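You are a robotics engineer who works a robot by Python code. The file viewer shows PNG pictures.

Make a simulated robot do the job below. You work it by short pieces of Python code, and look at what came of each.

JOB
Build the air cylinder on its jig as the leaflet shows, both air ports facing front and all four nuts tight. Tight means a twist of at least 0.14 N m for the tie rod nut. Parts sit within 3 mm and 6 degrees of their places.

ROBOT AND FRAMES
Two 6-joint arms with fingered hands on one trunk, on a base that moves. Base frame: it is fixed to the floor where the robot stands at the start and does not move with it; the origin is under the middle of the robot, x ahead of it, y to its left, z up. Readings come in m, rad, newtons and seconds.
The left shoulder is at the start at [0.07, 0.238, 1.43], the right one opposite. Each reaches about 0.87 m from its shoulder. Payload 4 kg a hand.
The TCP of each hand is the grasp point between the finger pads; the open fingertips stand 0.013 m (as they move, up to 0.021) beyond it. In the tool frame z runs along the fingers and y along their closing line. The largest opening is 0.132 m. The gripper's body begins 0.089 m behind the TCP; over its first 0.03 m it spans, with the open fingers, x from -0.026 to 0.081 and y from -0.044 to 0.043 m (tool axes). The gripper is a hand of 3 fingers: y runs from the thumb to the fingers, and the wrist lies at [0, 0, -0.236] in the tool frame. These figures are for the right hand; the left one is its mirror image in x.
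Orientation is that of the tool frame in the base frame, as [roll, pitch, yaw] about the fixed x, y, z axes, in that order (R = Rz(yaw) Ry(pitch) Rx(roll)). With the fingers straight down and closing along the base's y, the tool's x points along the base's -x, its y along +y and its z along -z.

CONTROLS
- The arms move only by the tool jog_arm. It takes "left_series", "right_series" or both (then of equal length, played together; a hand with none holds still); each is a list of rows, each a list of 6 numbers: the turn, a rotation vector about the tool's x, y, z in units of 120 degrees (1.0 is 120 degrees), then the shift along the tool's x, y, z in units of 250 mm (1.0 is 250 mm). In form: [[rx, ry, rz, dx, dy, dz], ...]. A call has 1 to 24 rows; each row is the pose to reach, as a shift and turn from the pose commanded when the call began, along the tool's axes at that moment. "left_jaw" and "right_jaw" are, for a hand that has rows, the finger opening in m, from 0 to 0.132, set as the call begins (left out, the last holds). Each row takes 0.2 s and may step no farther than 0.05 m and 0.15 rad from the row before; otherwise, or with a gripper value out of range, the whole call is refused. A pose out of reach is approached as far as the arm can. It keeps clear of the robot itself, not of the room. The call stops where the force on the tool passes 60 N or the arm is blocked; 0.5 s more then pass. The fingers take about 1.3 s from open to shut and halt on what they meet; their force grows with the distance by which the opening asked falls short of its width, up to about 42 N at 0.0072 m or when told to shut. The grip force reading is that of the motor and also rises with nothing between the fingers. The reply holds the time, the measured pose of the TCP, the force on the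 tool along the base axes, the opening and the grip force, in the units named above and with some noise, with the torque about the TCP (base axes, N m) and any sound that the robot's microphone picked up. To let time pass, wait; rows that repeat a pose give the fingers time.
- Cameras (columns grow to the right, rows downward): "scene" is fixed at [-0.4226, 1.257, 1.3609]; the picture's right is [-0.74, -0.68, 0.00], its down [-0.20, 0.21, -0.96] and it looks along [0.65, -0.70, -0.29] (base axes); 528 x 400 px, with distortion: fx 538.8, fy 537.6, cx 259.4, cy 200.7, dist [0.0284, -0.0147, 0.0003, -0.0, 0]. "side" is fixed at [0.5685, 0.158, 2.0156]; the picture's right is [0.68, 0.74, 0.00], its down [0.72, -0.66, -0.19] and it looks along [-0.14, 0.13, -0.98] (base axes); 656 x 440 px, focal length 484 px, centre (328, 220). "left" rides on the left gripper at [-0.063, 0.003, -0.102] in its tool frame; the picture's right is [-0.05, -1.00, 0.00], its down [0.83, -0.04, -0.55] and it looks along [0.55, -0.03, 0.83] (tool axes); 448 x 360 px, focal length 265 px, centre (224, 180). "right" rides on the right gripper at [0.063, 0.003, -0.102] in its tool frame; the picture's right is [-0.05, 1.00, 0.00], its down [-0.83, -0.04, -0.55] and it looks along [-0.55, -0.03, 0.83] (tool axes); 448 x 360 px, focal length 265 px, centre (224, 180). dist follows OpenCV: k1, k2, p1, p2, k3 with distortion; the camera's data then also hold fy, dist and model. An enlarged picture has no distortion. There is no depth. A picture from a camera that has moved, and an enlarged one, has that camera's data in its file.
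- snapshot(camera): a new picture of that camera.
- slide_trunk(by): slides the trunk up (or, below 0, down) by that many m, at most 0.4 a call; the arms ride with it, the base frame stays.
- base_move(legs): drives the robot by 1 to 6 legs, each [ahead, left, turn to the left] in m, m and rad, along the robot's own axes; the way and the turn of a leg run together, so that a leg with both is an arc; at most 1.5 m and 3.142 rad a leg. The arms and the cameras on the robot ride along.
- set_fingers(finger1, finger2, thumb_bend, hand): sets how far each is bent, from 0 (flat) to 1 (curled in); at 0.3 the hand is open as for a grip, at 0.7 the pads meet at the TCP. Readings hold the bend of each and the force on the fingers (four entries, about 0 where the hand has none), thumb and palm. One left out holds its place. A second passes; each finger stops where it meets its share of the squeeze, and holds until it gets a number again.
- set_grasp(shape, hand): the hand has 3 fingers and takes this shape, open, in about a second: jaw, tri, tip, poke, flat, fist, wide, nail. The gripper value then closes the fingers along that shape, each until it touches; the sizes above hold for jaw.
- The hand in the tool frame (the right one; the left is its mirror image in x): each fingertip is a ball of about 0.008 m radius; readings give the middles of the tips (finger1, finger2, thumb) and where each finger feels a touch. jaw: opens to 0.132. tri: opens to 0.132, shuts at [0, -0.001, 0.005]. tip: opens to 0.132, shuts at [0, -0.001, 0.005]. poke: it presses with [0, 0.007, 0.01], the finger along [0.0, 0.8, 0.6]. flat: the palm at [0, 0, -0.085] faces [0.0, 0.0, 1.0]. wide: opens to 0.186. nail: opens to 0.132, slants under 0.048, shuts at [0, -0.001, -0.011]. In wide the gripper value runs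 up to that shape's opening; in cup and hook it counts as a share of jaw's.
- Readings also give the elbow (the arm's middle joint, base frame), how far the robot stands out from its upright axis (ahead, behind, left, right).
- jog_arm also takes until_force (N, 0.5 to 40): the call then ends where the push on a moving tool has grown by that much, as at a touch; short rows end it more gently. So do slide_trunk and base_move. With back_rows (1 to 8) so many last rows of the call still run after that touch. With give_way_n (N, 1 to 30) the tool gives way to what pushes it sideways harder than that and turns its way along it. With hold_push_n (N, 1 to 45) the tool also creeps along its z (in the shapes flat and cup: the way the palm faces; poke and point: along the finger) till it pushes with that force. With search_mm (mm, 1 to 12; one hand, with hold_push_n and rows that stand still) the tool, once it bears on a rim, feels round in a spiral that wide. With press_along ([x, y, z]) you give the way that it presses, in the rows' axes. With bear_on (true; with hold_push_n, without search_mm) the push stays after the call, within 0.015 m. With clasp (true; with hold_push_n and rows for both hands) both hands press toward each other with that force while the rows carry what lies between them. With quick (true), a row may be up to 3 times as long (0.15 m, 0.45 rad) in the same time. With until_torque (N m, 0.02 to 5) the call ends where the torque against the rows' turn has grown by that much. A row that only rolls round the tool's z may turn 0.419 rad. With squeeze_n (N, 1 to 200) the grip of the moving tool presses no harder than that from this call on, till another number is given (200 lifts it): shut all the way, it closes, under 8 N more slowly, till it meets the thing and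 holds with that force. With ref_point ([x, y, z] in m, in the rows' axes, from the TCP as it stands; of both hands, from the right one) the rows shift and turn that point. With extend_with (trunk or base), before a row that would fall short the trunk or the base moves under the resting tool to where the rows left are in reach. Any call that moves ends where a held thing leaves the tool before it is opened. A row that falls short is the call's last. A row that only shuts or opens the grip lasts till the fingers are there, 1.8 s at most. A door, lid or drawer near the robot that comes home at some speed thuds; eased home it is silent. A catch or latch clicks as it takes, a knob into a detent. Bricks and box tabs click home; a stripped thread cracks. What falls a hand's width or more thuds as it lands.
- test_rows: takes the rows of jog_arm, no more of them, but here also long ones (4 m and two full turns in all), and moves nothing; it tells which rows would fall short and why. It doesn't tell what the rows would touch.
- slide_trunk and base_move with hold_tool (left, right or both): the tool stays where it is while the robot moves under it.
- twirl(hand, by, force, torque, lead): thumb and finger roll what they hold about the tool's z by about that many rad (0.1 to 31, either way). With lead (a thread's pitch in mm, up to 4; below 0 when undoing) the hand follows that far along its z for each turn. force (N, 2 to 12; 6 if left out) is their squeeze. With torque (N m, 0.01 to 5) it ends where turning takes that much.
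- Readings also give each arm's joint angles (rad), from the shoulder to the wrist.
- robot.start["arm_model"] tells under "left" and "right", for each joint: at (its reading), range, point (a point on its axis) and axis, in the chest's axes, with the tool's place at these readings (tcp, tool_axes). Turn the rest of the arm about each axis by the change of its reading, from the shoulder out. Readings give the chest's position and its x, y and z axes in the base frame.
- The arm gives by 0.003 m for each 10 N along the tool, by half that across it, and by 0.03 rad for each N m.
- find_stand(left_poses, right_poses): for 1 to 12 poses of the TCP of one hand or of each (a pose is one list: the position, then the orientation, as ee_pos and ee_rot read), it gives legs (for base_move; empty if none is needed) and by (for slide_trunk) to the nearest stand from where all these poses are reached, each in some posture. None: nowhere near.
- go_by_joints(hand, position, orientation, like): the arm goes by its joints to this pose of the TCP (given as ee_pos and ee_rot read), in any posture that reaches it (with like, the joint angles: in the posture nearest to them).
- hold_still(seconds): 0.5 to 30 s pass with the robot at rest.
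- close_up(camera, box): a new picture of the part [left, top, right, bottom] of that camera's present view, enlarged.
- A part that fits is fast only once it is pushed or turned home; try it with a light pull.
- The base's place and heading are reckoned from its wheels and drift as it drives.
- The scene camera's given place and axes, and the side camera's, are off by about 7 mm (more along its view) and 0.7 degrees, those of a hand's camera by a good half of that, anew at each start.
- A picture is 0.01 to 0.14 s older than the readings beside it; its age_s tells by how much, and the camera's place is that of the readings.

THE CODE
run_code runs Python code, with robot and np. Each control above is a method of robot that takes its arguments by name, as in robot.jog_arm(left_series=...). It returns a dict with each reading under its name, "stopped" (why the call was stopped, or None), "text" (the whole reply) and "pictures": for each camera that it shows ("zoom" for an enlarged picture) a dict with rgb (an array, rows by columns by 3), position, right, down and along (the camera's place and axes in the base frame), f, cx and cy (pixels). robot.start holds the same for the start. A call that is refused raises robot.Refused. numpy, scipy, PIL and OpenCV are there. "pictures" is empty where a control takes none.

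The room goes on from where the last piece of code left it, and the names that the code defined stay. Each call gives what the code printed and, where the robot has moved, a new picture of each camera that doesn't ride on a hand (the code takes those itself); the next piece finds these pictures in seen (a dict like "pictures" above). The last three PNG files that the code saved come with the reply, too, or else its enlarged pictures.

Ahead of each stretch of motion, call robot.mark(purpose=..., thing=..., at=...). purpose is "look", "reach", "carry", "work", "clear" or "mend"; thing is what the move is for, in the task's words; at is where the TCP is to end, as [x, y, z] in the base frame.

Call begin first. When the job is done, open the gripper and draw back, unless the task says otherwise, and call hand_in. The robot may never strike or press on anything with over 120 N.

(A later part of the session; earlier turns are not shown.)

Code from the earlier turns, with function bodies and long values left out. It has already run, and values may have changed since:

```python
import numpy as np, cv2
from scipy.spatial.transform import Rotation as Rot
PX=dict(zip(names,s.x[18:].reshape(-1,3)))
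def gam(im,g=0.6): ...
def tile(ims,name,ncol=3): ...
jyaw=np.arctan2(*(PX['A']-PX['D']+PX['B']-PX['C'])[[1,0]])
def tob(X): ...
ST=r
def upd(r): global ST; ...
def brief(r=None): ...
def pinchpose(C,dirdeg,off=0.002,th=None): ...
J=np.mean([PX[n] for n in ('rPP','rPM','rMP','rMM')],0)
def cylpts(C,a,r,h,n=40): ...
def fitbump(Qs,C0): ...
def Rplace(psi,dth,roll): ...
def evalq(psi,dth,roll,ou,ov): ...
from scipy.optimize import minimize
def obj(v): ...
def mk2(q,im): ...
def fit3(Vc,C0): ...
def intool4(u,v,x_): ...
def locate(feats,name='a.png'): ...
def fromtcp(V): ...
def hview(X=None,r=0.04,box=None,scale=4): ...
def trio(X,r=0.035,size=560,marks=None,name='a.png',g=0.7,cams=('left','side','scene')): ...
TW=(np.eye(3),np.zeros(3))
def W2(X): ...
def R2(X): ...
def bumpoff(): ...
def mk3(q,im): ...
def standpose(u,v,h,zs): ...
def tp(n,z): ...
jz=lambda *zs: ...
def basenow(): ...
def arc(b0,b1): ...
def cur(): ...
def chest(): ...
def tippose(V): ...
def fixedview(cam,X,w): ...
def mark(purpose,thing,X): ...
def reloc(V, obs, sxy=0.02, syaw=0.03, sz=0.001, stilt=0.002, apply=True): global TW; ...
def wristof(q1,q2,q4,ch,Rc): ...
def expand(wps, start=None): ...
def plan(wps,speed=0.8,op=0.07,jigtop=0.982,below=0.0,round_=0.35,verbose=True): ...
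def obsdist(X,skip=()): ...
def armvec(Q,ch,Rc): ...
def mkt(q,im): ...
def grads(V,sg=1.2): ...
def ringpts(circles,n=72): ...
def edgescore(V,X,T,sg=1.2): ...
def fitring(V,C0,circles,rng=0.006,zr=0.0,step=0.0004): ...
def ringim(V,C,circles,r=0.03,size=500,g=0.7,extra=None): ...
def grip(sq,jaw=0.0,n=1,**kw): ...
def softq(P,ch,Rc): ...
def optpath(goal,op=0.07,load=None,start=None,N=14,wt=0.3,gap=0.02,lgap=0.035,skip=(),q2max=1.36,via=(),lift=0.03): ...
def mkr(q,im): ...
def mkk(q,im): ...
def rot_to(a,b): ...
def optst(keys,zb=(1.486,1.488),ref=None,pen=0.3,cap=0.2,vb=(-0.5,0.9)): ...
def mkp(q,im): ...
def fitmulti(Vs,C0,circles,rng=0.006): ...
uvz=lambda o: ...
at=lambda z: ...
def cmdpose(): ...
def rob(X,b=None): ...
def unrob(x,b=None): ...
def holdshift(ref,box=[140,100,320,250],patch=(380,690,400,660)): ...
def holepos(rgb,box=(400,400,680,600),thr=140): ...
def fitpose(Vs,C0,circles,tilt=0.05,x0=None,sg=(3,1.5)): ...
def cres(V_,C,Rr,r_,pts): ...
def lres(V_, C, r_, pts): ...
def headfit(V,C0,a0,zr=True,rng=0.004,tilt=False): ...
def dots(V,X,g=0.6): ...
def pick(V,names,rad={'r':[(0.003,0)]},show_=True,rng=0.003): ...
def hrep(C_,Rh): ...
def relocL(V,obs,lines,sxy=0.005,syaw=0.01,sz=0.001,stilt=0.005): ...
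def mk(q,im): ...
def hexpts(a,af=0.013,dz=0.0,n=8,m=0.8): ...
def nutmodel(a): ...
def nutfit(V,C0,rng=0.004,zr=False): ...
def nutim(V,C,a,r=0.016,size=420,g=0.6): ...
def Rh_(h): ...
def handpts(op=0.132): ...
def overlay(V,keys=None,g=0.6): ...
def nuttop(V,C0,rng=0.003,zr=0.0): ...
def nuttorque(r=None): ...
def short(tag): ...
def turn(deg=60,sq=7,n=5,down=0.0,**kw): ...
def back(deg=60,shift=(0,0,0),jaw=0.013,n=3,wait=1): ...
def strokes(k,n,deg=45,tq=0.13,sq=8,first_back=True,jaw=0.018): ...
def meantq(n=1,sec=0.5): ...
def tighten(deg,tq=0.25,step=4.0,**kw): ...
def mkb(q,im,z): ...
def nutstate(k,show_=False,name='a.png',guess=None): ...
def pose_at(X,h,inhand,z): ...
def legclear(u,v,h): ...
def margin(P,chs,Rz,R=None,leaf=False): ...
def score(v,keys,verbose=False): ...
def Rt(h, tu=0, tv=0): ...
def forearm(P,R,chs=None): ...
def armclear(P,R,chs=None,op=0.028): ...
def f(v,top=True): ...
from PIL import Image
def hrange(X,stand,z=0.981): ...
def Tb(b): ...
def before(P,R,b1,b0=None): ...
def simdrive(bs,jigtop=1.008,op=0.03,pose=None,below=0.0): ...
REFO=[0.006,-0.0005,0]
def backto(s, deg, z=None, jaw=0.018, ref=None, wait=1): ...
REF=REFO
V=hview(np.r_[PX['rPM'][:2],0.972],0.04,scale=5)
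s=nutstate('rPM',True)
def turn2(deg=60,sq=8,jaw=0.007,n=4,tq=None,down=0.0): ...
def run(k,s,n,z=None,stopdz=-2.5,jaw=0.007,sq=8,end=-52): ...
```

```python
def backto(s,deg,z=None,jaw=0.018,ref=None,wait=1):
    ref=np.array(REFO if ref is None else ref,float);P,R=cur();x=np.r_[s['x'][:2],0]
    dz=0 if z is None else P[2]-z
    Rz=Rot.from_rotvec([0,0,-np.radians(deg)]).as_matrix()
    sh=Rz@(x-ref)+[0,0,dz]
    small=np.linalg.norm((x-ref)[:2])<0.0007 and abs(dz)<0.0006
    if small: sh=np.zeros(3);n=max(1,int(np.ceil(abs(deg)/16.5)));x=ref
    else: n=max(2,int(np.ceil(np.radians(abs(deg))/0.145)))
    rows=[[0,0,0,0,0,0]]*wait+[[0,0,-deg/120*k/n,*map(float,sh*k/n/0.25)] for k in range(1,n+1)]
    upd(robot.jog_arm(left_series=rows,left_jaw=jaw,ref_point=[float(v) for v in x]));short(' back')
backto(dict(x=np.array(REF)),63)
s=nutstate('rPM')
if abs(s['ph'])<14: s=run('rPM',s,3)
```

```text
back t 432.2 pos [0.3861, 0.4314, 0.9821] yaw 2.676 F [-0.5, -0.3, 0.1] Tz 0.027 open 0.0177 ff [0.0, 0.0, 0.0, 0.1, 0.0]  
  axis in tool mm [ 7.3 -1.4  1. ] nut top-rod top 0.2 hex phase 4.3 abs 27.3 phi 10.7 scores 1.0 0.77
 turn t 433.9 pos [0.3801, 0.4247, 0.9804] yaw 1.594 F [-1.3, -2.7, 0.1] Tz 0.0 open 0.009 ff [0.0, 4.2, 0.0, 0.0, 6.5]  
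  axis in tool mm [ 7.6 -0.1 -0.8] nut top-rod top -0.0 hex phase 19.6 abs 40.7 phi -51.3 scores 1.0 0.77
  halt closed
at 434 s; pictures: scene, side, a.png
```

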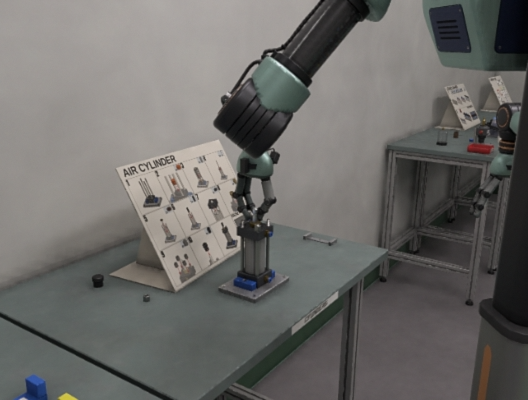

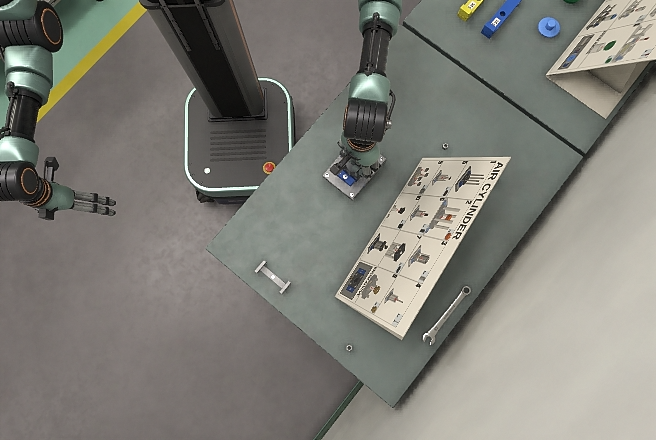

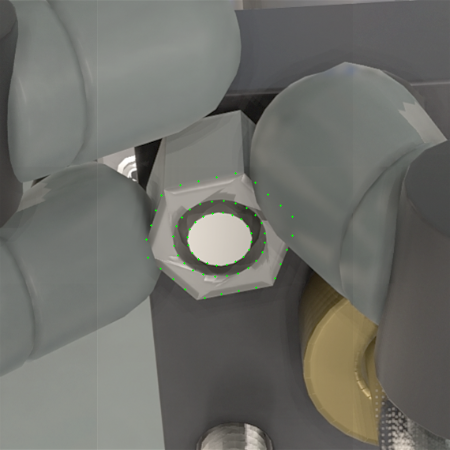

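```python
def run(k,s,n,z=None,stopdz=-2.5,jaw=0.007,sq=8,end=-52,closed=None):
    ims=[]
    for i in range(n):
        if closed is None:
            deg=min(62,s['phi']-end)
            turn2(deg,jaw=jaw,sq=sq,n=4 if deg>40 else 3)
            s2=nutstate(k);ims.append(s2['im'])
            if ST['stopped'] or np.abs(ST['left_force']).max()>7 or abs(s2['ph'])>24: tile(ims[-6:],'a.png');print('  halt closed');return s2
        else: s2=closed;closed=None
        e=((s['x']+s2['x'])/2-REF)*[1,0.0,0]
        e[1]=0.0 if abs(s['x'][1]+s2['x'][1]+0.001)<0.003 else (s['x'][1]+s2['x'][1]+0.001)/2
        s3=dict(x=np.array(REF)+(e if np.linalg.norm(e)>0.001 else 0))
        backto(s3,60+np.clip(s2['ph']-6,-6,12)*0.4,z=z)
        s=nutstate(k);ims.append(s['im'])
        if ST['stopped'] or s['dz']<stopdz or abs(s['ph'])>18 or np.linalg.norm((s['x']-REF)[:2])>0.003 or max(ST['left_finger forces'])>1.5: break
    tile(ims[-6:],'a.png');return s
s=run('rPM',dict(x=np.array([0.0073,-0.0014,0])),4,closed=s)
```

```text
back t 436.8 pos [0.3853, 0.4322, 0.9825] yaw 2.731 F [0.8, 1.0, -0.3] Tz -0.013 open 0.0183 ff [0.0, 0.0, 0.0, 0.1, 0.1]  
  axis in tool mm [ 5.5 -1.8  1.5] nut top-rod top -0.0 hex phase 13.6 abs 39.8 phi 13.8 scores 1.0 0.78
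 turn t 439.1 pos [0.3788, 0.4277, 0.9827] yaw 1.644 F [-2.2, -1.6, 1.0] Tz -0.005 open 0.0113 ff [0.0, 3.5, 0.0, 0.1, 6.0]  
  axis in tool mm [5.8 1.1 1.6] nut top-rod top -0.32 hex phase 17.5 abs 41.4 phi -48.5 scores 1.0 0.63
 back t 441.2 pos [0.3844, 0.4309, 0.9832] yaw 2.779 F [-0.6, -0.7, 0.3] Tz -0.005 open 0.0187 ff [0.0, 0.1, 0.0, 0.0, 0.0]  
  axis in tool mm [ 8.  -1.7  2.1] nut top-rod top -0.39 hex phase 5.7 abs 34.6 phi 16.6 scores 1.0 0.71
 turn t 442.9 pos [0.3799, 0.428, 0.9804] yaw 1.691 F [-2.1, -3.3, -1.1] Tz -0.006 open 0.0065 ff [0.0, 2.9, 0.0, 0.0, 6.3]  
  axis in tool mm [ 5.2  0.2 -0.7] nut top-rod top -0.5 hex phase 10.1 abs 36.7 phi -45.8 scores 1.0 0.71
 back t 445.2 pos [0.3853, 0.4328, 0.9821] yaw 2.768 F [-0.4, -0.1, -0.6] Tz -0.011 open 0.0162 ff [0.1, 0.0, 0.0, 0.1, 0.0]  
  axis in tool mm [ 6.5 -2.3  1.1] nut top-rod top -0.44 hex phase 4.1 abs 32.4 phi 15.9 scores 1.0 0.78
 turn t 447.0 pos [0.3804, 0.4271, 0.9816] yaw 1.683 F [-2.3, -3.6, -0.7] Tz 0.012 open 0.0087 ff [0.0, 3.1, 0.0, 0.1, 6.8]  
  axis in tool mm [5.7 0.9 0.5] nut top-rod top -0.74 hex phase 9.2 abs 35.3 phi -46.2 scores 1.0 0.63
 back t 449.1 pos [0.3857, 0.4326, 0.9824] yaw 2.756 F [0.2, 0.1, 1.2] Tz 0.001 open 0.0174 ff [0.0, 0.0, 0.0, 0.1, 0.0]  
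  axis in tool mm [ 6.7 -2.3  1.4] nut top-rod top -0.69 hex phase 3.5 abs 31.1 phi 15.3 scores 1.0 0.75
at 449 s; pictures: scene, side, a.png
```

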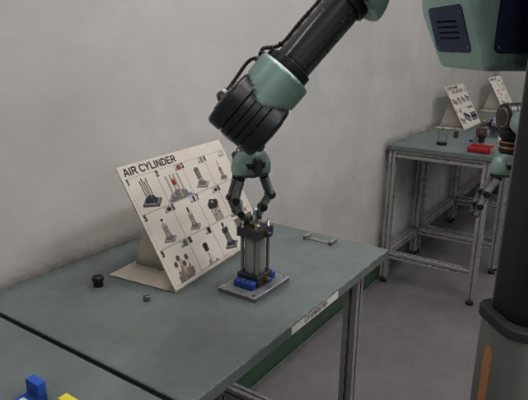

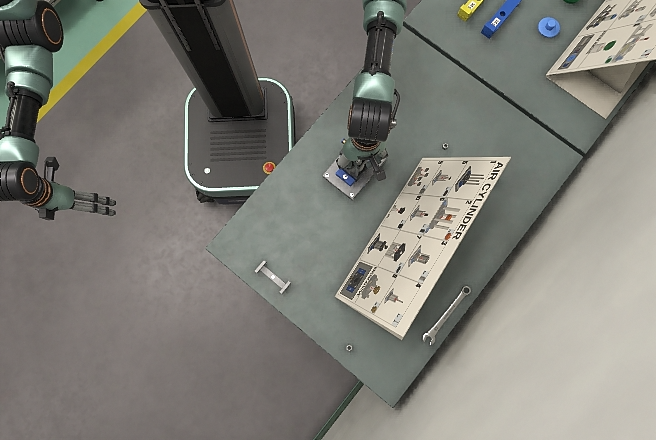

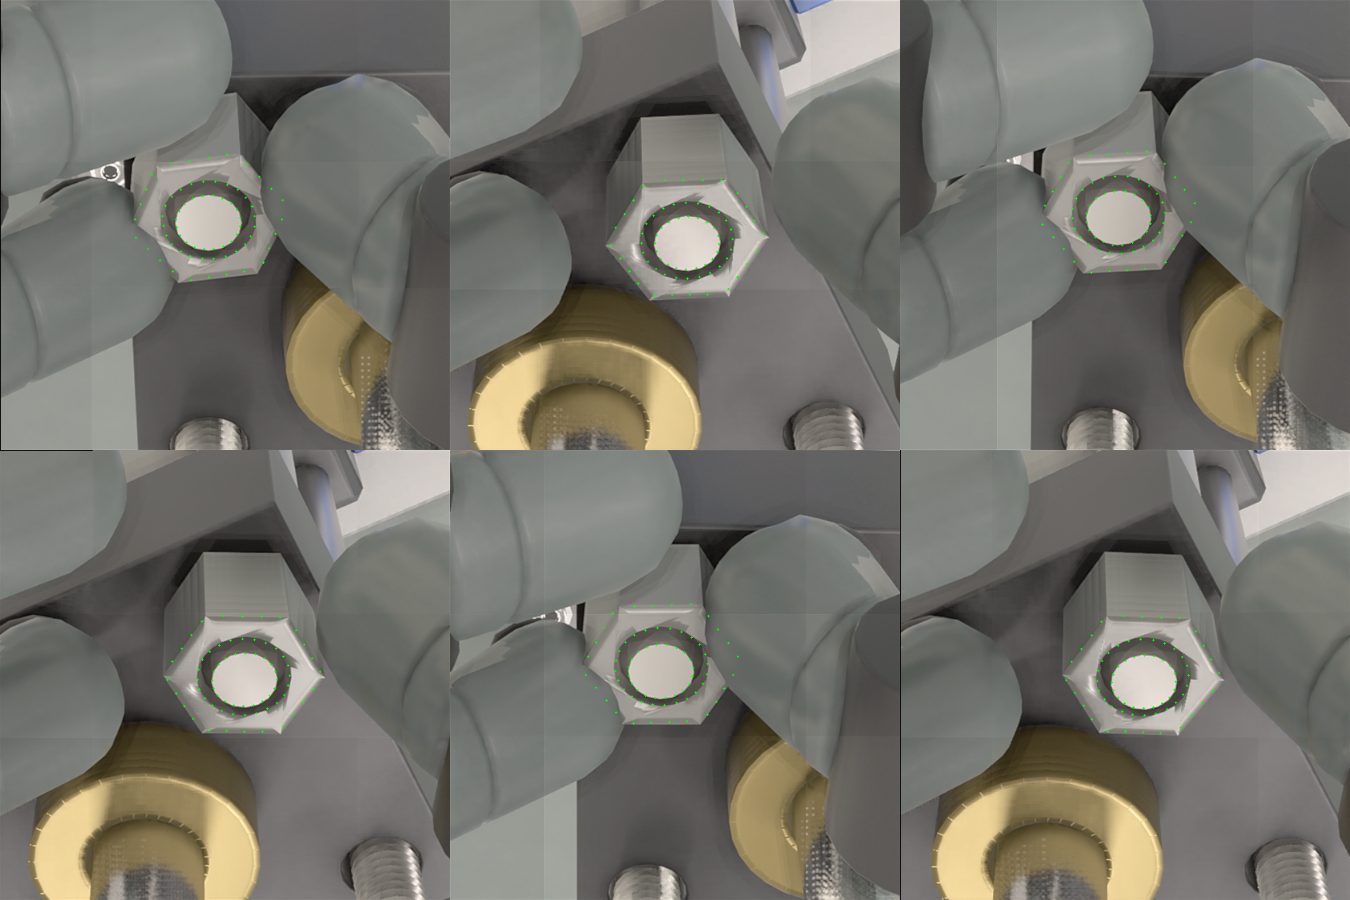

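```python
ROT=[0.0040,-0.001,0]
def turn2(deg=60,sq=8,jaw=0.007,n=4,tq=None,down=0.0):
    rows=[[0,0,0,0,0,0]]+[[0,0,deg/120*k/n,0,0,down*k/n/0.25] for k in range(1,n+1)]
    kw={} if tq is None else dict(until_torque=tq)
    upd(robot.jog_arm(left_series=rows,left_jaw=jaw,squeeze_n=sq,ref_point=ROT,**kw));short(' turn')
def back2(deg,e=(0,0,0),jaw=0.018,wait=1):
    # e: shift of the hand in the tool axes of the end pose
    sh=Rot.from_rotvec([0,0,-np.radians(deg)]).apply(np.array(e,float))
    n=max(2,int(np.ceil(np.radians(abs(deg))/0.145))) if np.any(sh) else max(1,int(np.ceil(abs(deg)/21.5)))
    rows=[[0,0,0,0,0,0]]*wait+[[0,0,-deg/120*k/n,*map(float,sh*k/n/0.25)] for k in range(1,n+1)]
    upd(robot.jog_arm(left_series=rows,left_jaw=jaw,ref_point=ROT));short(' back')
def run(k,s,n,z=0.9812,stopdz=-2.5,jaw=0.007,sq=8,end=-50,closed=None):
    ims=[]
    for i in range(n):
        z0=cur()[0][2]
        if closed is None:
            deg=min(62,s['phi']-end)
            turn2(deg,jaw=jaw,sq=sq,n=4 if deg>40 else 3)
            s2=nutstate(k);ims.append(s2['im'])
            if ST['stopped'] or np.abs(ST['left_force']).max()>7 or abs(s2['ph'])>24: tile(ims[-6:],'a.png');print('  halt closed');return s2
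        else: s2=closed;closed=None
        e=((s['x']+s2['x'])/2-REF)*[1,1,0];e[2]=(z0+cur()[0][2])/2-z
        e=np.where(np.abs(e)>0.0009,e*0.8,0)
        back2(60+np.clip(s2['ph']-8,-6,12)*0.4,e)
        s=nutstate(k);ims.append(s['im'])
        if ST['stopped'] or s['dz']<stopdz or abs(s['ph'])>18 or np.linalg.norm((s['x']-REF)[:2])>0.003 or max(ST['left_finger forces'])>2.5: break
    tile(ims[-6:],'a.png');return s
s=run('rPM',s,5)
```

```text
turn t 451.0 pos [0.3813, 0.4271, 0.9822] yaw 1.672 F [-4.1, -3.6, 0.2] Tz 0.002 open 0.0094 ff [0.0, 2.0, 0.0, 0.0, 6.8]  
  axis in tool mm [ 5.7 -0.7  1.1] nut top-rod top -0.87 hex phase 4.1 abs 29.5 phi -46.8 scores 1.0 0.63
 back t 454.2 pos [0.3839, 0.4299, 0.9808] yaw 2.694 F [-0.1, 0.5, 0.2] Tz 0.033 open 0.0172 ff [0.1, 0.3, 0.0, 0.0, 0.0]  
  axis in tool mm [ 6.3 -0.1 -0.3] nut top-rod top -0.81 hex phase 5.6 abs 29.6 phi 11.7 scores 1.0 0.78
 turn t 455.9 pos [0.3791, 0.4258, 0.9803] yaw 1.613 F [-3.7, -0.4, -0.5] Tz 0.008 open 0.0092 ff [0.0, 3.7, 0.0, 0.0, 7.1]  
  axis in tool mm [ 6.6  0.3 -0.8] nut top-rod top -1.06 hex phase 9.9 abs 32.0 phi -50.2 scores 1.0 0.69
 back t 457.8 pos [0.3854, 0.4301, 0.9806] yaw 2.676 F [0.0, -0.3, 1.1] Tz 0.028 open 0.0171 ff [0.0, 0.3, 0.1, 0.0, 0.1]  
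  axis in tool mm [ 6.8 -0.4 -0.5] nut top-rod top -0.95 hex phase 8.8 abs 31.8 phi 10.7 scores 1.0 0.75
 turn t 459.7 pos [0.3803, 0.4252, 0.9802] yaw 1.614 F [-1.6, -2.7, 0.6] Tz -0.002 open 0.0076 ff [0.1, 0.9, 0.0, 0.1, 4.3]  
  axis in tool mm [ 6.8  0.  -0.9] nut top-rod top -1.28 hex phase 9.1 abs 31.2 phi -50.2 scores 1.0 0.73
 back t 461.8 pos [0.3849, 0.4284, 0.9809] yaw 2.677 F [-0.1, -0.2, -0.2] Tz 0.049 open 0.0164 ff [0.1, 0.1, 0.0, 0.1, 0.0]  
  axis in tool mm [ 6.9 -0.4 -0.1] nut top-rod top -1.13 hex phase 8.7 abs 31.7 phi 10.7 scores 1.0 0.74
 turn t 463.9 pos [0.38, 0.4278, 0.9807] yaw 1.612 F [-1.9, -1.1, -0.3] Tz 0.008 open 0.0072 ff [0.0, 0.9, 0.0, 0.1, 3.9]  
  axis in tool mm [ 6.4 -0.7 -0.4] nut top-rod top -1.41 hex phase 12.8 abs 34.9 phi -50.3 scores 1.0 0.71
 back t 465.4 pos [0.3847, 0.4308, 0.9807] yaw 2.693 F [-0.2, -0.1, 1.0] Tz -0.001 open 0.0191 ff [0.1, 0.2, 0.1, 0.0, 0.1]  
  axis in tool mm [ 6.1 -1.  -0.3] nut top-rod top -1.36 hex phase 7.9 abs 31.9 phi 11.6 scores 1.0 0.71
 turn t 467.2 pos [0.3815, 0.4261, 0.9816] yaw 1.612 F [-2.7, -1.7, -0.2] Tz 0.013 open 0.0102 ff [0.0, 1.9, 0.1, 0.0, 5.4]  
  axis in tool mm [ 7.  -1.3  0.5] nut top-rod top -1.49 hex phase 14.3 abs 36.3 phi -50.3 scores 1.0 0.67
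 back t 469.2 pos [0.3849, 0.4307, 0.9801] yaw 2.706 F [-0.1, -0.1, -0.1] Tz -0.021 open 0.0176 ff [0.1, 0.1, 0.0, 0.0, 0.0]  
  axis in tool mm [ 6.6 -0.5 -1. ] nut top-rod top -1.45 hex phase 9.4 abs 34.2 phi 12.4 scores 1.0 0.76
at 469 s; pictures: scene, side, a.png
```

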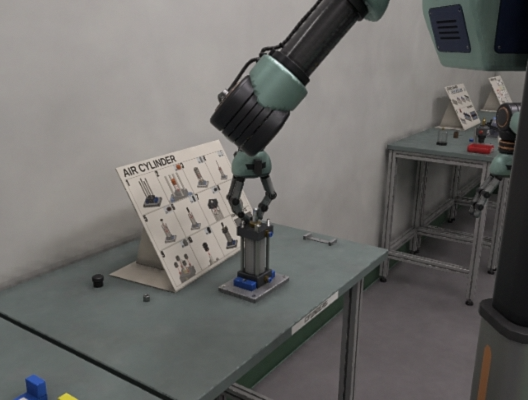

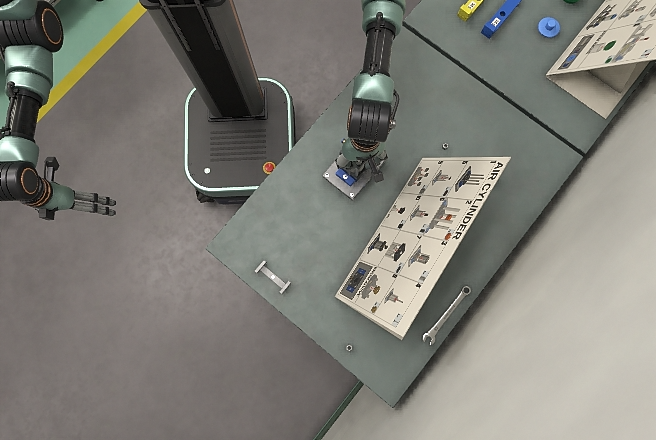

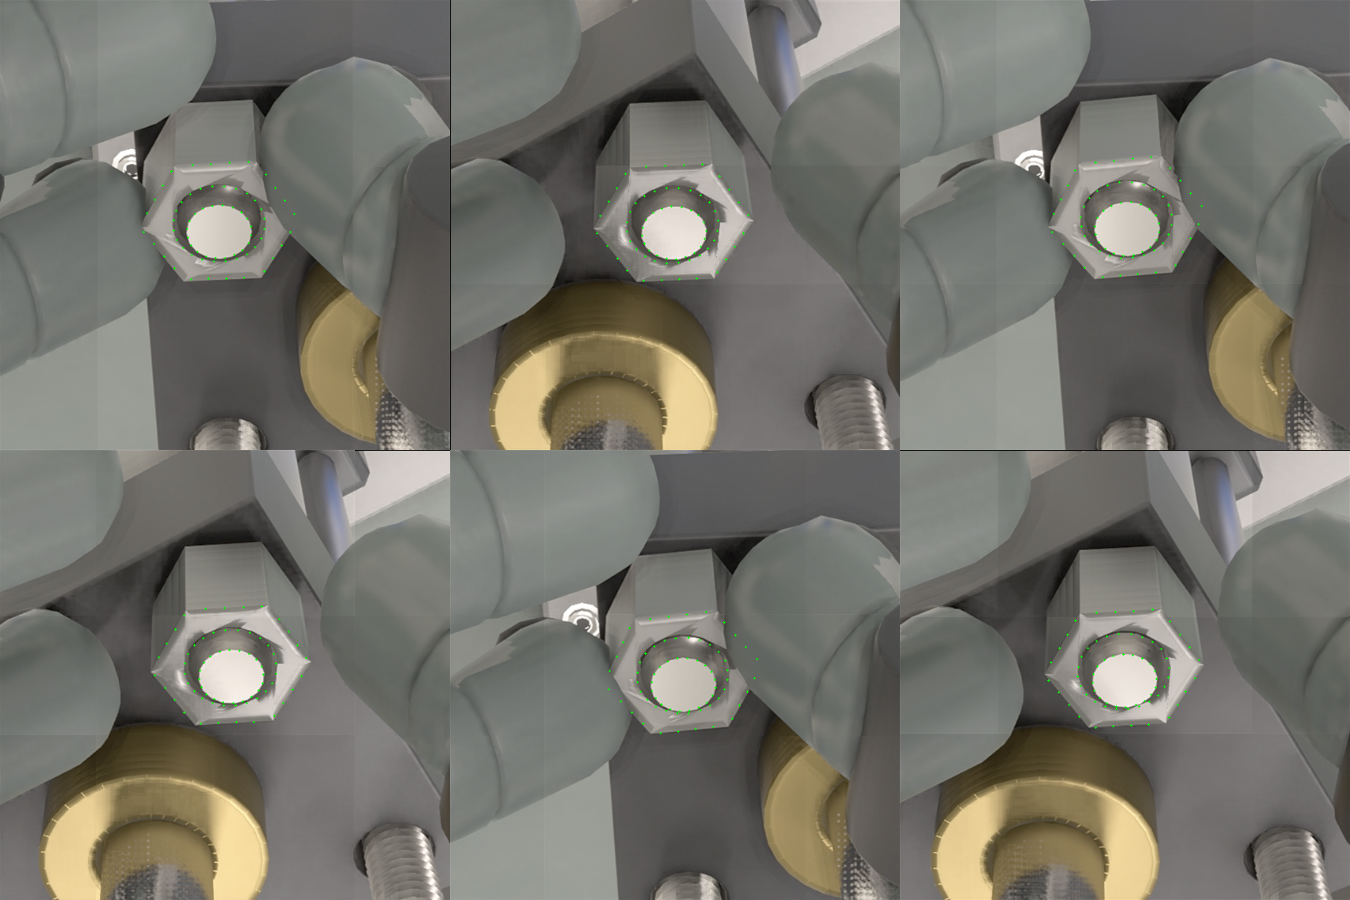

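```python
s=run('rPM',s,6,jaw=0.005,stopdz=-2.4,z=0.9808)
```

```text
turn t 471.1 pos [0.3808, 0.4256, 0.9803] yaw 1.617 F [-4.0, -3.5, 0.6] Tz 0.013 open 0.0085 ff [0.0, 2.2, 0.0, 0.1, 7.0]  
  axis in tool mm [ 6.6 -0.3 -0.8] nut top-rod top -1.85 hex phase 12.1 abs 34.4 phi -50.0 scores 0.99 0.65
 back t 473.5 pos [0.384, 0.4291, 0.9804] yaw 2.705 F [-0.1, 0.0, 0.3] Tz -0.02 open 0.0173 ff [0.0, 0.0, 0.1, 0.0, 0.0]  
  axis in tool mm [ 6.5  0.2 -0.7] nut top-rod top -1.65 hex phase 8.9 abs 33.6 phi 12.3 scores 0.99 0.78
 turn t 475.9 pos [0.3799, 0.4256, 0.9808] yaw 1.613 F [-3.9, -1.0, 0.4] Tz 0.006 open 0.0075 ff [0.1, 4.1, 0.0, 0.0, 7.9]  
  axis in tool mm [ 7.4 -0.4 -0.3] nut top-rod top -1.8 hex phase 8.6 abs 30.7 phi -50.2 scores 0.97 0.61
 back t 479.4 pos [0.3852, 0.4301, 0.9814] yaw 2.673 F [-0.2, -1.0, -0.9] Tz 0.004 open 0.0178 ff [0.0, 0.0, 0.0, 0.0, 0.0]  
  axis in tool mm [ 6.  -0.7  0.3] nut top-rod top -1.88 hex phase 8.0 abs 30.9 phi 10.5 scores 0.98 0.76
 turn t 481.2 pos [0.3798, 0.4263, 0.9816] yaw 1.609 F [-3.6, -2.5, 0.0] Tz 0.007 open 0.0101 ff [0.0, 2.5, 0.0, 0.1, 6.6]  
  axis in tool mm [ 6.8 -0.1  0.5] nut top-rod top -1.86 hex phase 13.2 abs 35.1 phi -50.5 scores 0.98 0.59
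 back t 483.5 pos [0.3841, 0.4308, 0.98] yaw 2.701 F [-0.2, 0.2, 0.3] Tz -0.019 open 0.0178 ff [0.1, 0.0, 0.1, 0.0, 0.1]  
  axis in tool mm [ 4.7 -0.9 -1. ] nut top-rod top -2.19 hex phase 8.3 abs 32.8 phi 12.1 scores 0.96 0.7
 turn t 485.6 pos [0.3797, 0.4256, 0.9811] yaw 1.62 F [-2.9, -1.1, 0.4] Tz 0.002 open 0.0068 ff [0.0, 4.0, 0.0, 0.1, 7.0]  
  axis in tool mm [ 6.4  1.  -0. ] nut top-rod top -2.11 hex phase 11.2 abs 33.8 phi -49.8 scores 0.97 0.52
 back t 490.4 pos [0.3846, 0.4311, 0.9807] yaw 2.688 F [-0.7, -0.1, 0.0] Tz -0.012 open 0.0178 ff [0.0, 0.0, 0.1, 0.0, 0.0]  
  axis in tool mm [ 5.8 -0.6 -0.4] nut top-rod top -2.12 hex phase 8.2 abs 31.9 phi 11.4 scores 0.96 0.62
 turn t 492.4 pos [0.3807, 0.4264, 0.9794] yaw 1.609 F [-4.5, -1.1, 0.5] Tz 0.022 open 0.0079 ff [0.1, 2.9, 0.1, 0.0, 6.7]  
  axis in tool mm [ 5.5  0.2 -1.7] nut top-rod top -2.66 hex phase 11.6 abs 33.5 phi -50.5 scores 0.95 0.57
 back t 494.7 pos [0.3839, 0.43, 0.9815] yaw 2.693 F [-0.7, -0.3, 0.2] Tz -0.023 open 0.0194 ff [0.1, 0.1, 0.0, 0.1, 0.0]  
  axis in tool mm [ 6.1 -0.5  0.4] nut top-rod top -2.56 hex phase 8.2 abs 32.2 phi 11.6 scores 0.97 0.61
at 495 s; pictures: scene, side, a.png
```

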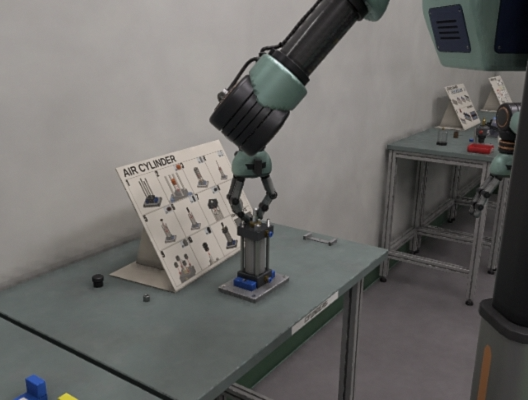

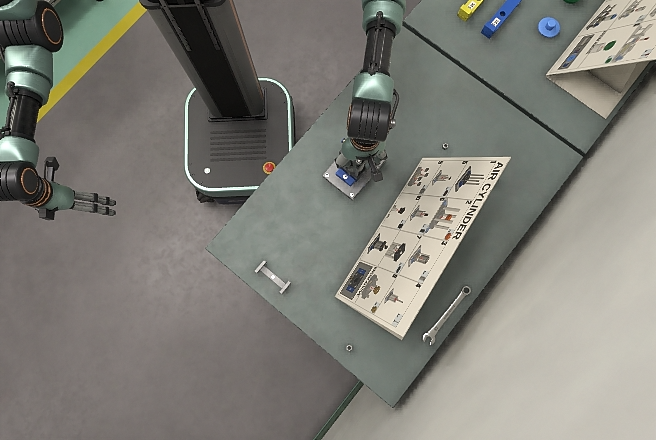

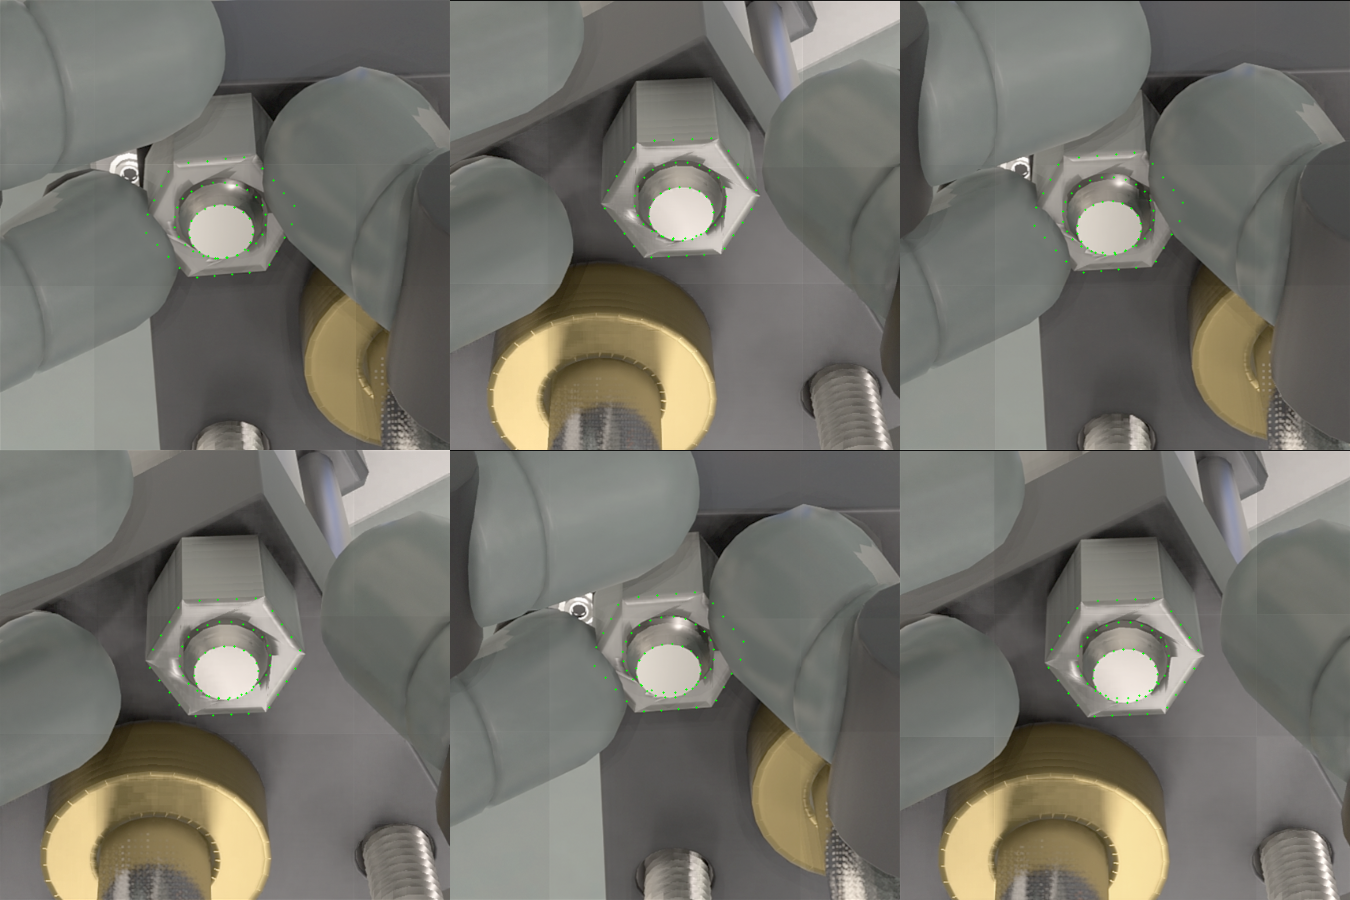

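```python
REF=[0.006,0.0003,0]
turn2(62,sq=13,jaw=0.003,n=5)
s2=nutstate('rPM',True)
print(ST['text'][-300:])
```

```text
turn t 497.0 pos [0.3792, 0.426, 0.9809] yaw 1.608 F [-5.8, -0.9, -0.7] Tz 0.005 open 0.0069 ff [0.0, 6.3, 0.0, 0.0, 12.3]  
  axis in tool mm [ 6.4  0.2 -0.2] nut top-rod top -1.82 hex phase 29.6 abs 51.4 phi -50.5 scores 0.97 0.45
out the tool's z of: [3.84, -2.094]
trunk travel left (down, up): [-0.932, 0.008]
robot x, y, heading: [-0.156, 0.3525, -0.705]
stands out: [0.471, 0.253, 0.518, 0.322]
chest position: [-0.1568, 0.3533, 1.4852]
chest axes: [[0.7611, -0.6486, -0.001], [0.6486, 0.7611, 0.0004], [0.0005, -0.0009, 1.0]]
at 497 s; pictures: scene, side, a.png
```

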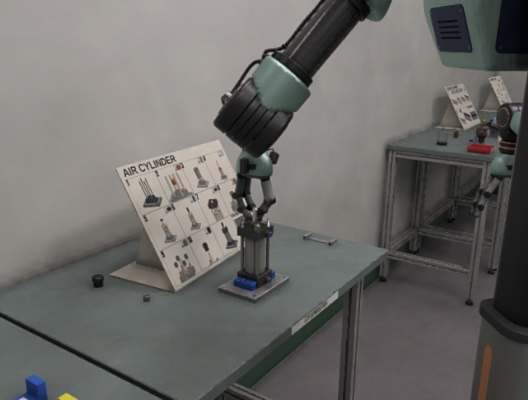

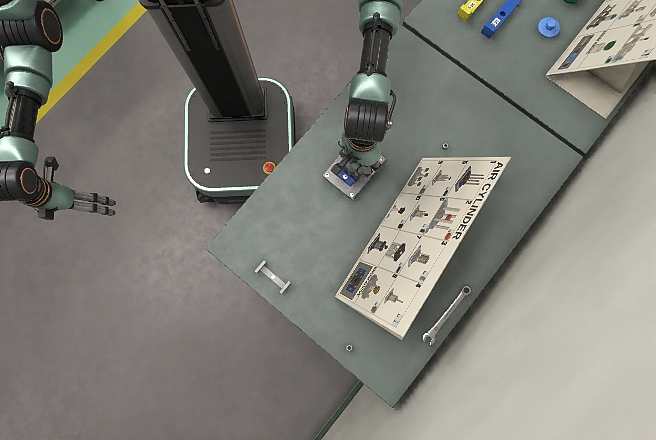

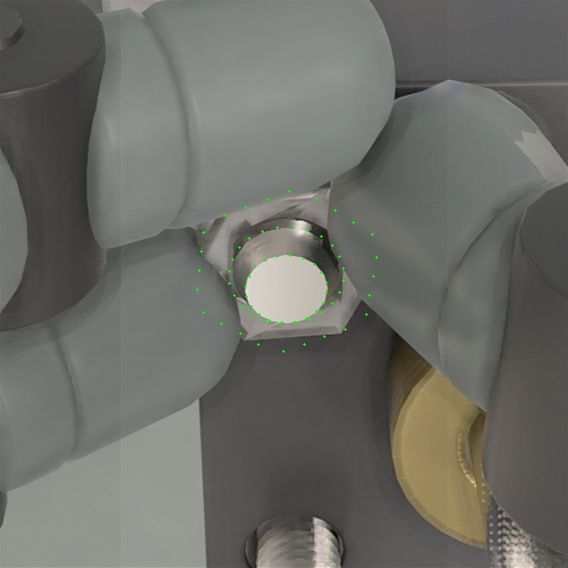

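```python
back2(61.5)
s=nutstate('rPM');ims=[s['im']]
if abs(s['ph'])<15:
    turn2(62,sq=13,jaw=0.004,n=5)
    s2=nutstate('rPM');ims.append(s2['im'])
tile(ims,'a.png')
```

```text
back t 499.9 pos [0.3847, 0.4313, 0.9806] yaw 2.678 F [-1.0, 1.0, 0.2] Tz -0.008 open 0.0173 ff [0.1, 0.0, 0.0, 0.1, 0.1]  
  axis in tool mm [ 4.8 -0.2 -0.4] nut top-rod top -2.65 hex phase 9.9 abs 33.0 phi 10.8 scores 0.96 0.66
 turn t 501.9 pos [0.3785, 0.4293, 0.9822] yaw 1.602 F [-6.6, 3.1, 0.8] Tz -0.01 open 0.0074 ff [0.0, 8.0, 0.0, 0.1, 10.3]  
  axis in tool mm [4.4 1.1 1.1] nut top-rod top -2.76 hex phase -25.0 abs 56.5 phi -50.9 scores 0.98 0.43
at 502 s; pictures: scene, side, a.png
```

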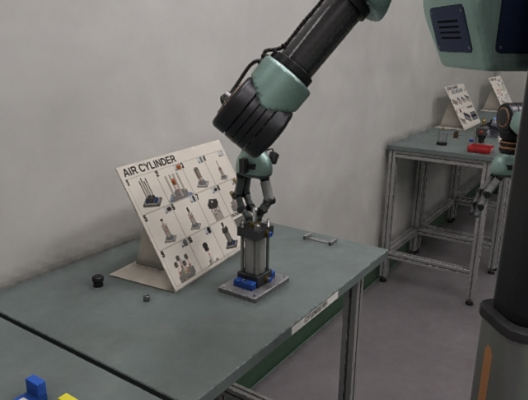

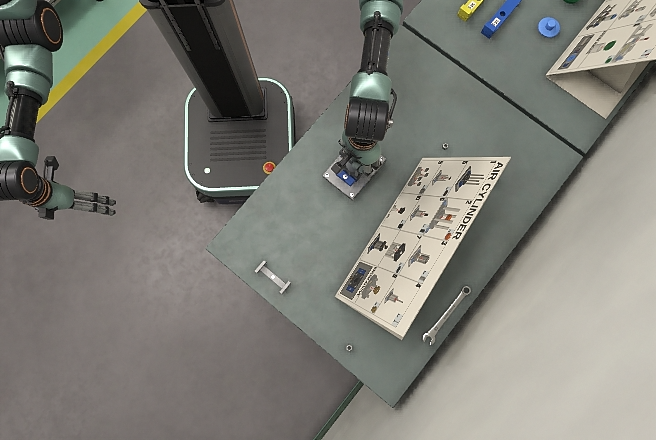

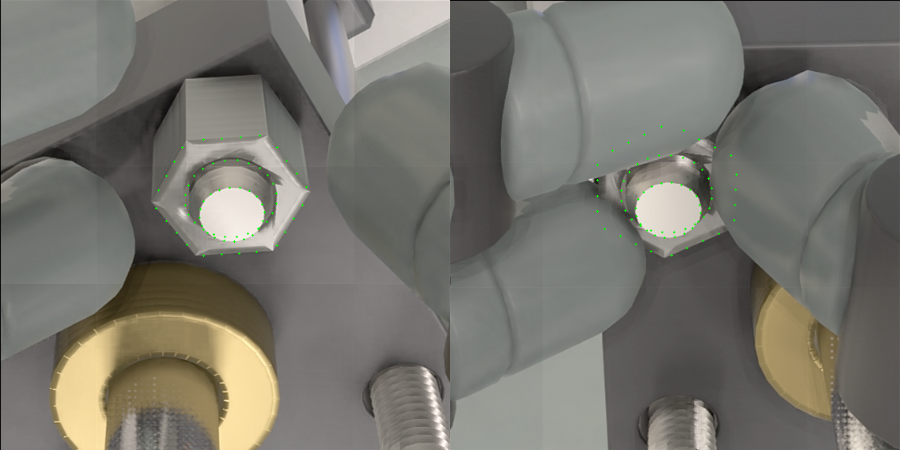

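```python
def regrip(x,deg,dz=0.0,tilt=0.0,jaw=0.018,ref=(0.006,0.0005)):
    # x: nut axis in the tool frame now; turn back by deg about the upright, change the tilt about the tool's x by tilt (deg), sink by dz
    P,R=cur();c=np.array([ROT[0],ROT[1],0.005])
    Rn=Rot.from_rotvec([0,0,np.radians(deg)]).as_matrix()@R@Rot.from_rotvec([np.radians(tilt),0,0]).as_matrix()
    e=np.r_[np.array(x[:2])-ref,0];sh=R.T@(Rn@e*[1,1,0]+[0,0,-dz])
    rv=Rot.from_matrix(R.T@Rn).as_rotvec();n=max(2,int(np.ceil(np.linalg.norm(rv)/0.145)))
    rows=[[0,0,0,0,0,0]]+[[float(v) for v in np.r_[rv/np.radians(120),sh/0.25]*k/n] for k in range(1,n+1)]
    upd(robot.jog_arm(left_series=rows,left_jaw=jaw,ref_point=[float(v) for v in c]));short(' regrip')
regrip((0.0049,0.0001),29,dz=0.001,tilt=-3.5)
s=nutstate('rPM',True);brief()
P,R=cur();print('tips z',[round(float((P+R@np.array(t))[2]),4) for t in ST['left_fingertips']])
```

```text
regrip t 504.4 pos [0.3839, 0.4252, 0.9811] yaw 2.106 F [-0.9, 0.6, 2.7] Tz -0.033 open 0.0176 ff [0.0, 0.0, 0.1, 0.1, 2.4]  
  axis in tool mm [ 5.6 -3.9 -0.2] nut top-rod top 1.81 hex phase 20.7 abs 11.0 phi -22.0 scores 0.48 0.24
t 504.4 stop None pos [0.3839, 0.4252, 0.9811] rot [3.086, 0.019, 2.106] F [-0.9, 0.6, 2.7] T [0.04, 0.07, -0.03] open 0.0176 grip 0.1
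   ff [0.0, 0.0, 0.1, 0.1, 2.4, 0.1] tips [[-0.013, 0.0174, 0.0046], [0.0121, 0.0169, 0.0059], [-0.0002, -0.0166, 0.0041]] q [-0.229, 0.668, 0.0, 1.887, 0.593, -1.566, 1.435] chest [-0.1573, 0.3537, 1.4857]
   >> left joints allow a turn about the tool's z of: [4.363, -1.571]
tips z [0.9777, 0.9759, 0.9761]
at 504 s; pictures: scene, side, a.png
```

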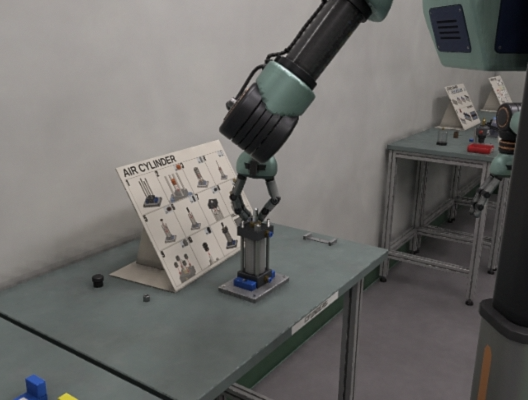

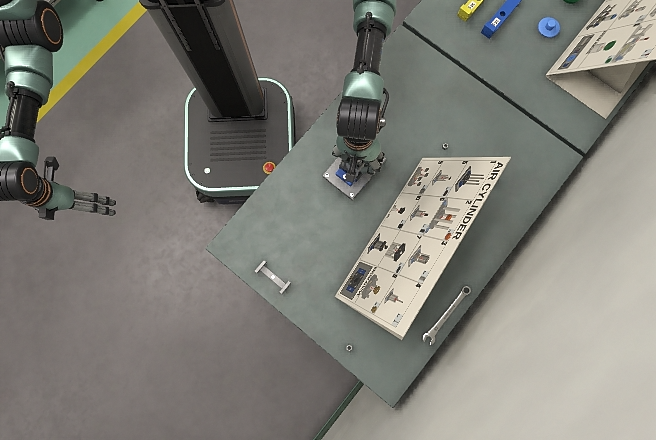

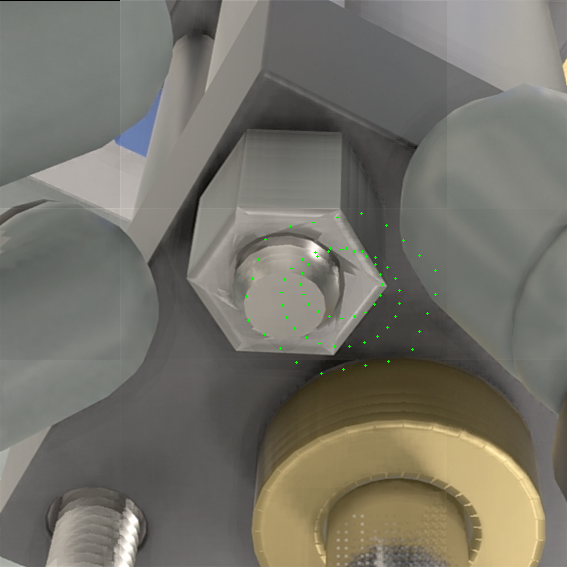

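```python
def nutstate2(k,dz=-0.0029,show_=False,name='a.png',guess=None,rng=0.004):
    P,R=cur();T0=np.r_[(P+R@(REF if guess is None else guess))[:2],0.981]
    V=hview(T0,0.019,scale=6)
    def model(a,dz):
        X,T=hexpts(a,0.013,dz-0.0003);X2,T2=ringpts([(0.003,0)],40);X3,T3=hexpts(a,0.013,dz-0.0112)
        return np.r_[X,X2],np.r_[T,T2]
    g=np.arange(-rng,rng+1e-9,0.0003);D=np.array([[a,b,0] for a in g for b in g]);best=(-1,)
    for a in np.radians(np.arange(0,60,3)):
        X,T=model(a,dz);sc=edgescore(V,T0+D[:,None]+X[None],T[None],2.0);i=sc.argmax()
        if sc[i]>best[0]: best=(sc[i],D[i],a)
    def f(v):
        X,T=model(v[2]/10,dz+v[3]/1000);return -edgescore(V,T0+np.r_[v[:2],0]/1000+X,T,1.3)+0.01*v[3]**2
    v=np.r_[best[1][:2]*1000,best[2]*10,0];o=minimize(f,v,method='Nelder-Mead',options=dict(xatol=0.01,fatol=1e-5,initial_simplex=v+np.r_[np.zeros((1,4)),np.eye(4)*0.25]));v=o.x
    Ct=T0+np.r_[v[:2],0]/1000;a=v[2]/10
    h=np.arctan2(-R[1,0],-R[0,0]);od=PX[k]-J;phi=(np.degrees(h-np.arctan2(od[1],od[0]))+180)%360-180
    ph=(np.degrees(a-h-np.pi/2)-27*np.sign(REF[0])+30)%60-30;x_=R.T@(np.r_[Ct[:2],0.976]-P)
    print('  axis in tool mm',(x_*1000).round(1),'dz',round(dz*1000+v[3],2),'hex phase',round(ph,1),'abs',round(np.degrees(a-jyaw)%60,1),'phi',round(phi,1),'score',round(-o.fun,2))
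    im=dots(V,Ct+model(a,dz+v[3]/1000)[0][::2])
    if show_: Image.fromarray(im).save(name)
    return dict(x=x_,dz=dz*1000+v[3],ph=ph,phi=phi,C=Ct,a=np.degrees(a-jyaw)%60,im=cv2.resize(im,(450,450)))
s=nutstate2('rPM',show_=True);Pc,Rc_=cmdpose()
```

```text
axis in tool mm [ 8.1 -0.1  5. ] dz -2.71 hex phase 6.1 abs 56.4 phi -22.0 score 0.68
cmd-meas mm [-0.9  2.6 -1. ] mrad [ 2.2 -5.7 -3.5] rms 0.8
at 504 s; pictures: scene, side, a.png
```

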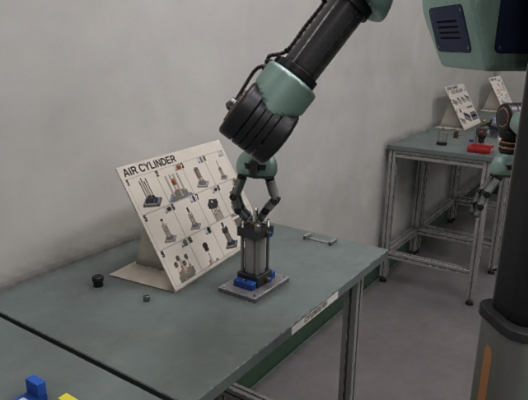

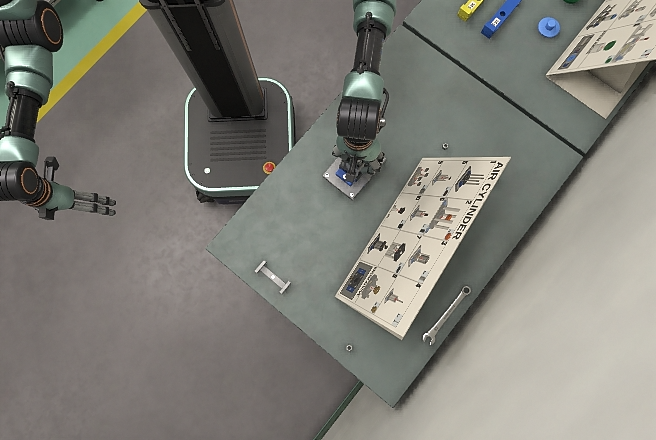

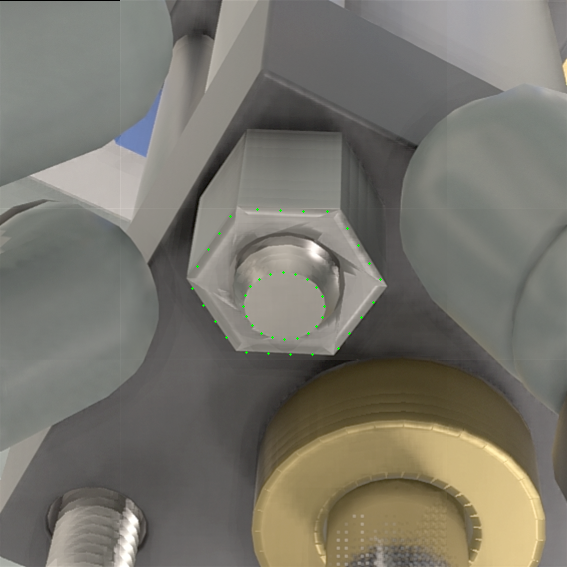

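```python
def turnv(deg,step=5.0,hold=2,**kw):
    P,R=cur();a=R.T@[0,0,-1.0];n=max(1,int(np.ceil(deg/step)))
    rows=[[float(v) for v in np.r_[a*deg/120*k/n,0,0,0]] for k in range(1,n+1)];rows+=[rows[-1]]*hold
    upd(robot.jog_arm(left_series=rows,ref_point=[ROT[0]+0.001,ROT[1]+0.0005,0.005],**kw));short(' turnv')
mark('work','second nut: tighten it',np.r_[PX['rPM'][:2],0.980])
r=grip(26,0.002,n=2)
s=nutstate2('rPM');ims=[s['im']];print('Tz',nuttorque())
tile(ims,'a.png')
```

```text
t 505.9 stop None pos [0.3835, 0.4221, 0.9785] rot [3.087, 0.029, 2.103] F [1.0, -6.6, -0.4] T [-0.16, -0.02, 0.09] open 0.002 grip 25.7
   ff [0.1, 14.4, 0.0, 0.0, 24.5, 0.0] tips [[-0.0122, -0.0027, -0.0001], [0.0117, 0.0132, 0.0053], [0.0001, -0.0077, 0.0025]] q [-0.23, 0.667, 0.0, 1.887, 0.595, -1.553, 1.433] chest [-0.1541, 0.352, 1.4853]
   >> left joints allow a turn about the tool's z of: [4.363, -1.571]
  axis in tool mm [8.4 0.5 2.3] dz -2.99 hex phase -29.6 abs 20.6 phi -22.2 score 0.38
Tz 0.07693648481695767
at 506 s; pictures: scene, side, a.png
```

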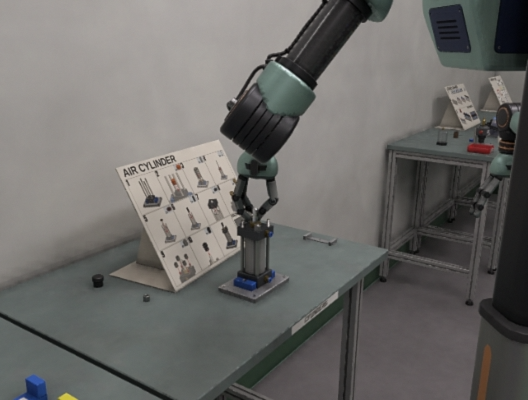

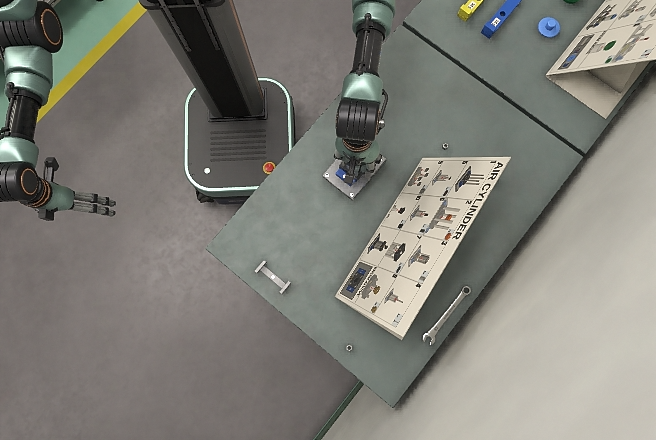

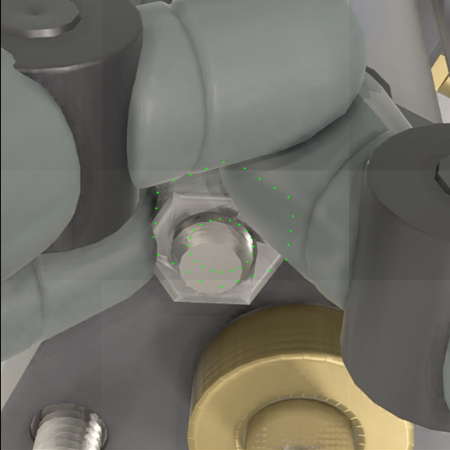

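```python
def turnv(deg,shift=(0,0,0),step=5.0,hold=2,**kw):
    P,R=cur();a=R.T@[0,0,-1.0];n=max(2,int(np.ceil(deg/step)));sh=np.array(shift,float)
    rows=[[float(v) for v in np.r_[a*deg/120*k/n,sh*min(1,k/2)/0.25]] for k in range(1,n+1)];rows+=[rows[-1]]*hold
    upd(robot.jog_arm(left_series=rows,ref_point=[ROT[0]+0.001,ROT[1]+0.0005,0.005],**kw));short(' turnv')
def rodin(show_=True,name='a.png',guess=(0.008,0.001,0)):
    P,R=cur();T0=np.r_[(P+R@np.array(guess))[:2],0.981];V=hview(T0,0.022,scale=6)
    Ct,s1=fitring(V,T0,[(0.003,0)],rng=0.005,step=0.0003);x=R.T@(np.r_[Ct[:2],0.976]-P)
    F=np.array(ST['left_force']);T=np.array(ST['left_ft_torque']);Rr=TW[0].T@R;tq=(T-np.cross(Rr@x,F))[2]
    print('  axis',(x*1000).round(1),'score',round(s1,2),'F tool',(Rr.T@F).round(1),'torque',round(tq,3),'tips',ST['left_fingertips'],'z',round(P[2],4))
    im=dots(V,Ct+ringpts([(0.003,0)],20)[0])
    if show_: Image.fromarray(im).save(name)
    return x,tq,im
turnv(12,shift=(0.0025,0.001,0))
x,tq,im=rodin()
```

```text
turnv t 507.1 pos [0.3827, 0.4221, 0.9788] yaw 1.894 F [3.2, -11.5, 1.3] Tz -0.02 open 0.0006 ff [0.0, 12.2, 0.0, 0.0, 25.9]  
  axis [11.1  0.2  2.5] score 0.74 F tool [-12.   -0.6  -1. ] torque -0.023 tips [[-0.0122, -0.0027, -0.0001], [0.012, 0.0121, 0.0066], [-0.0001, -0.0068, 0.0028]] z 0.9788
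at 507 s; pictures: scene, side, a.png
```

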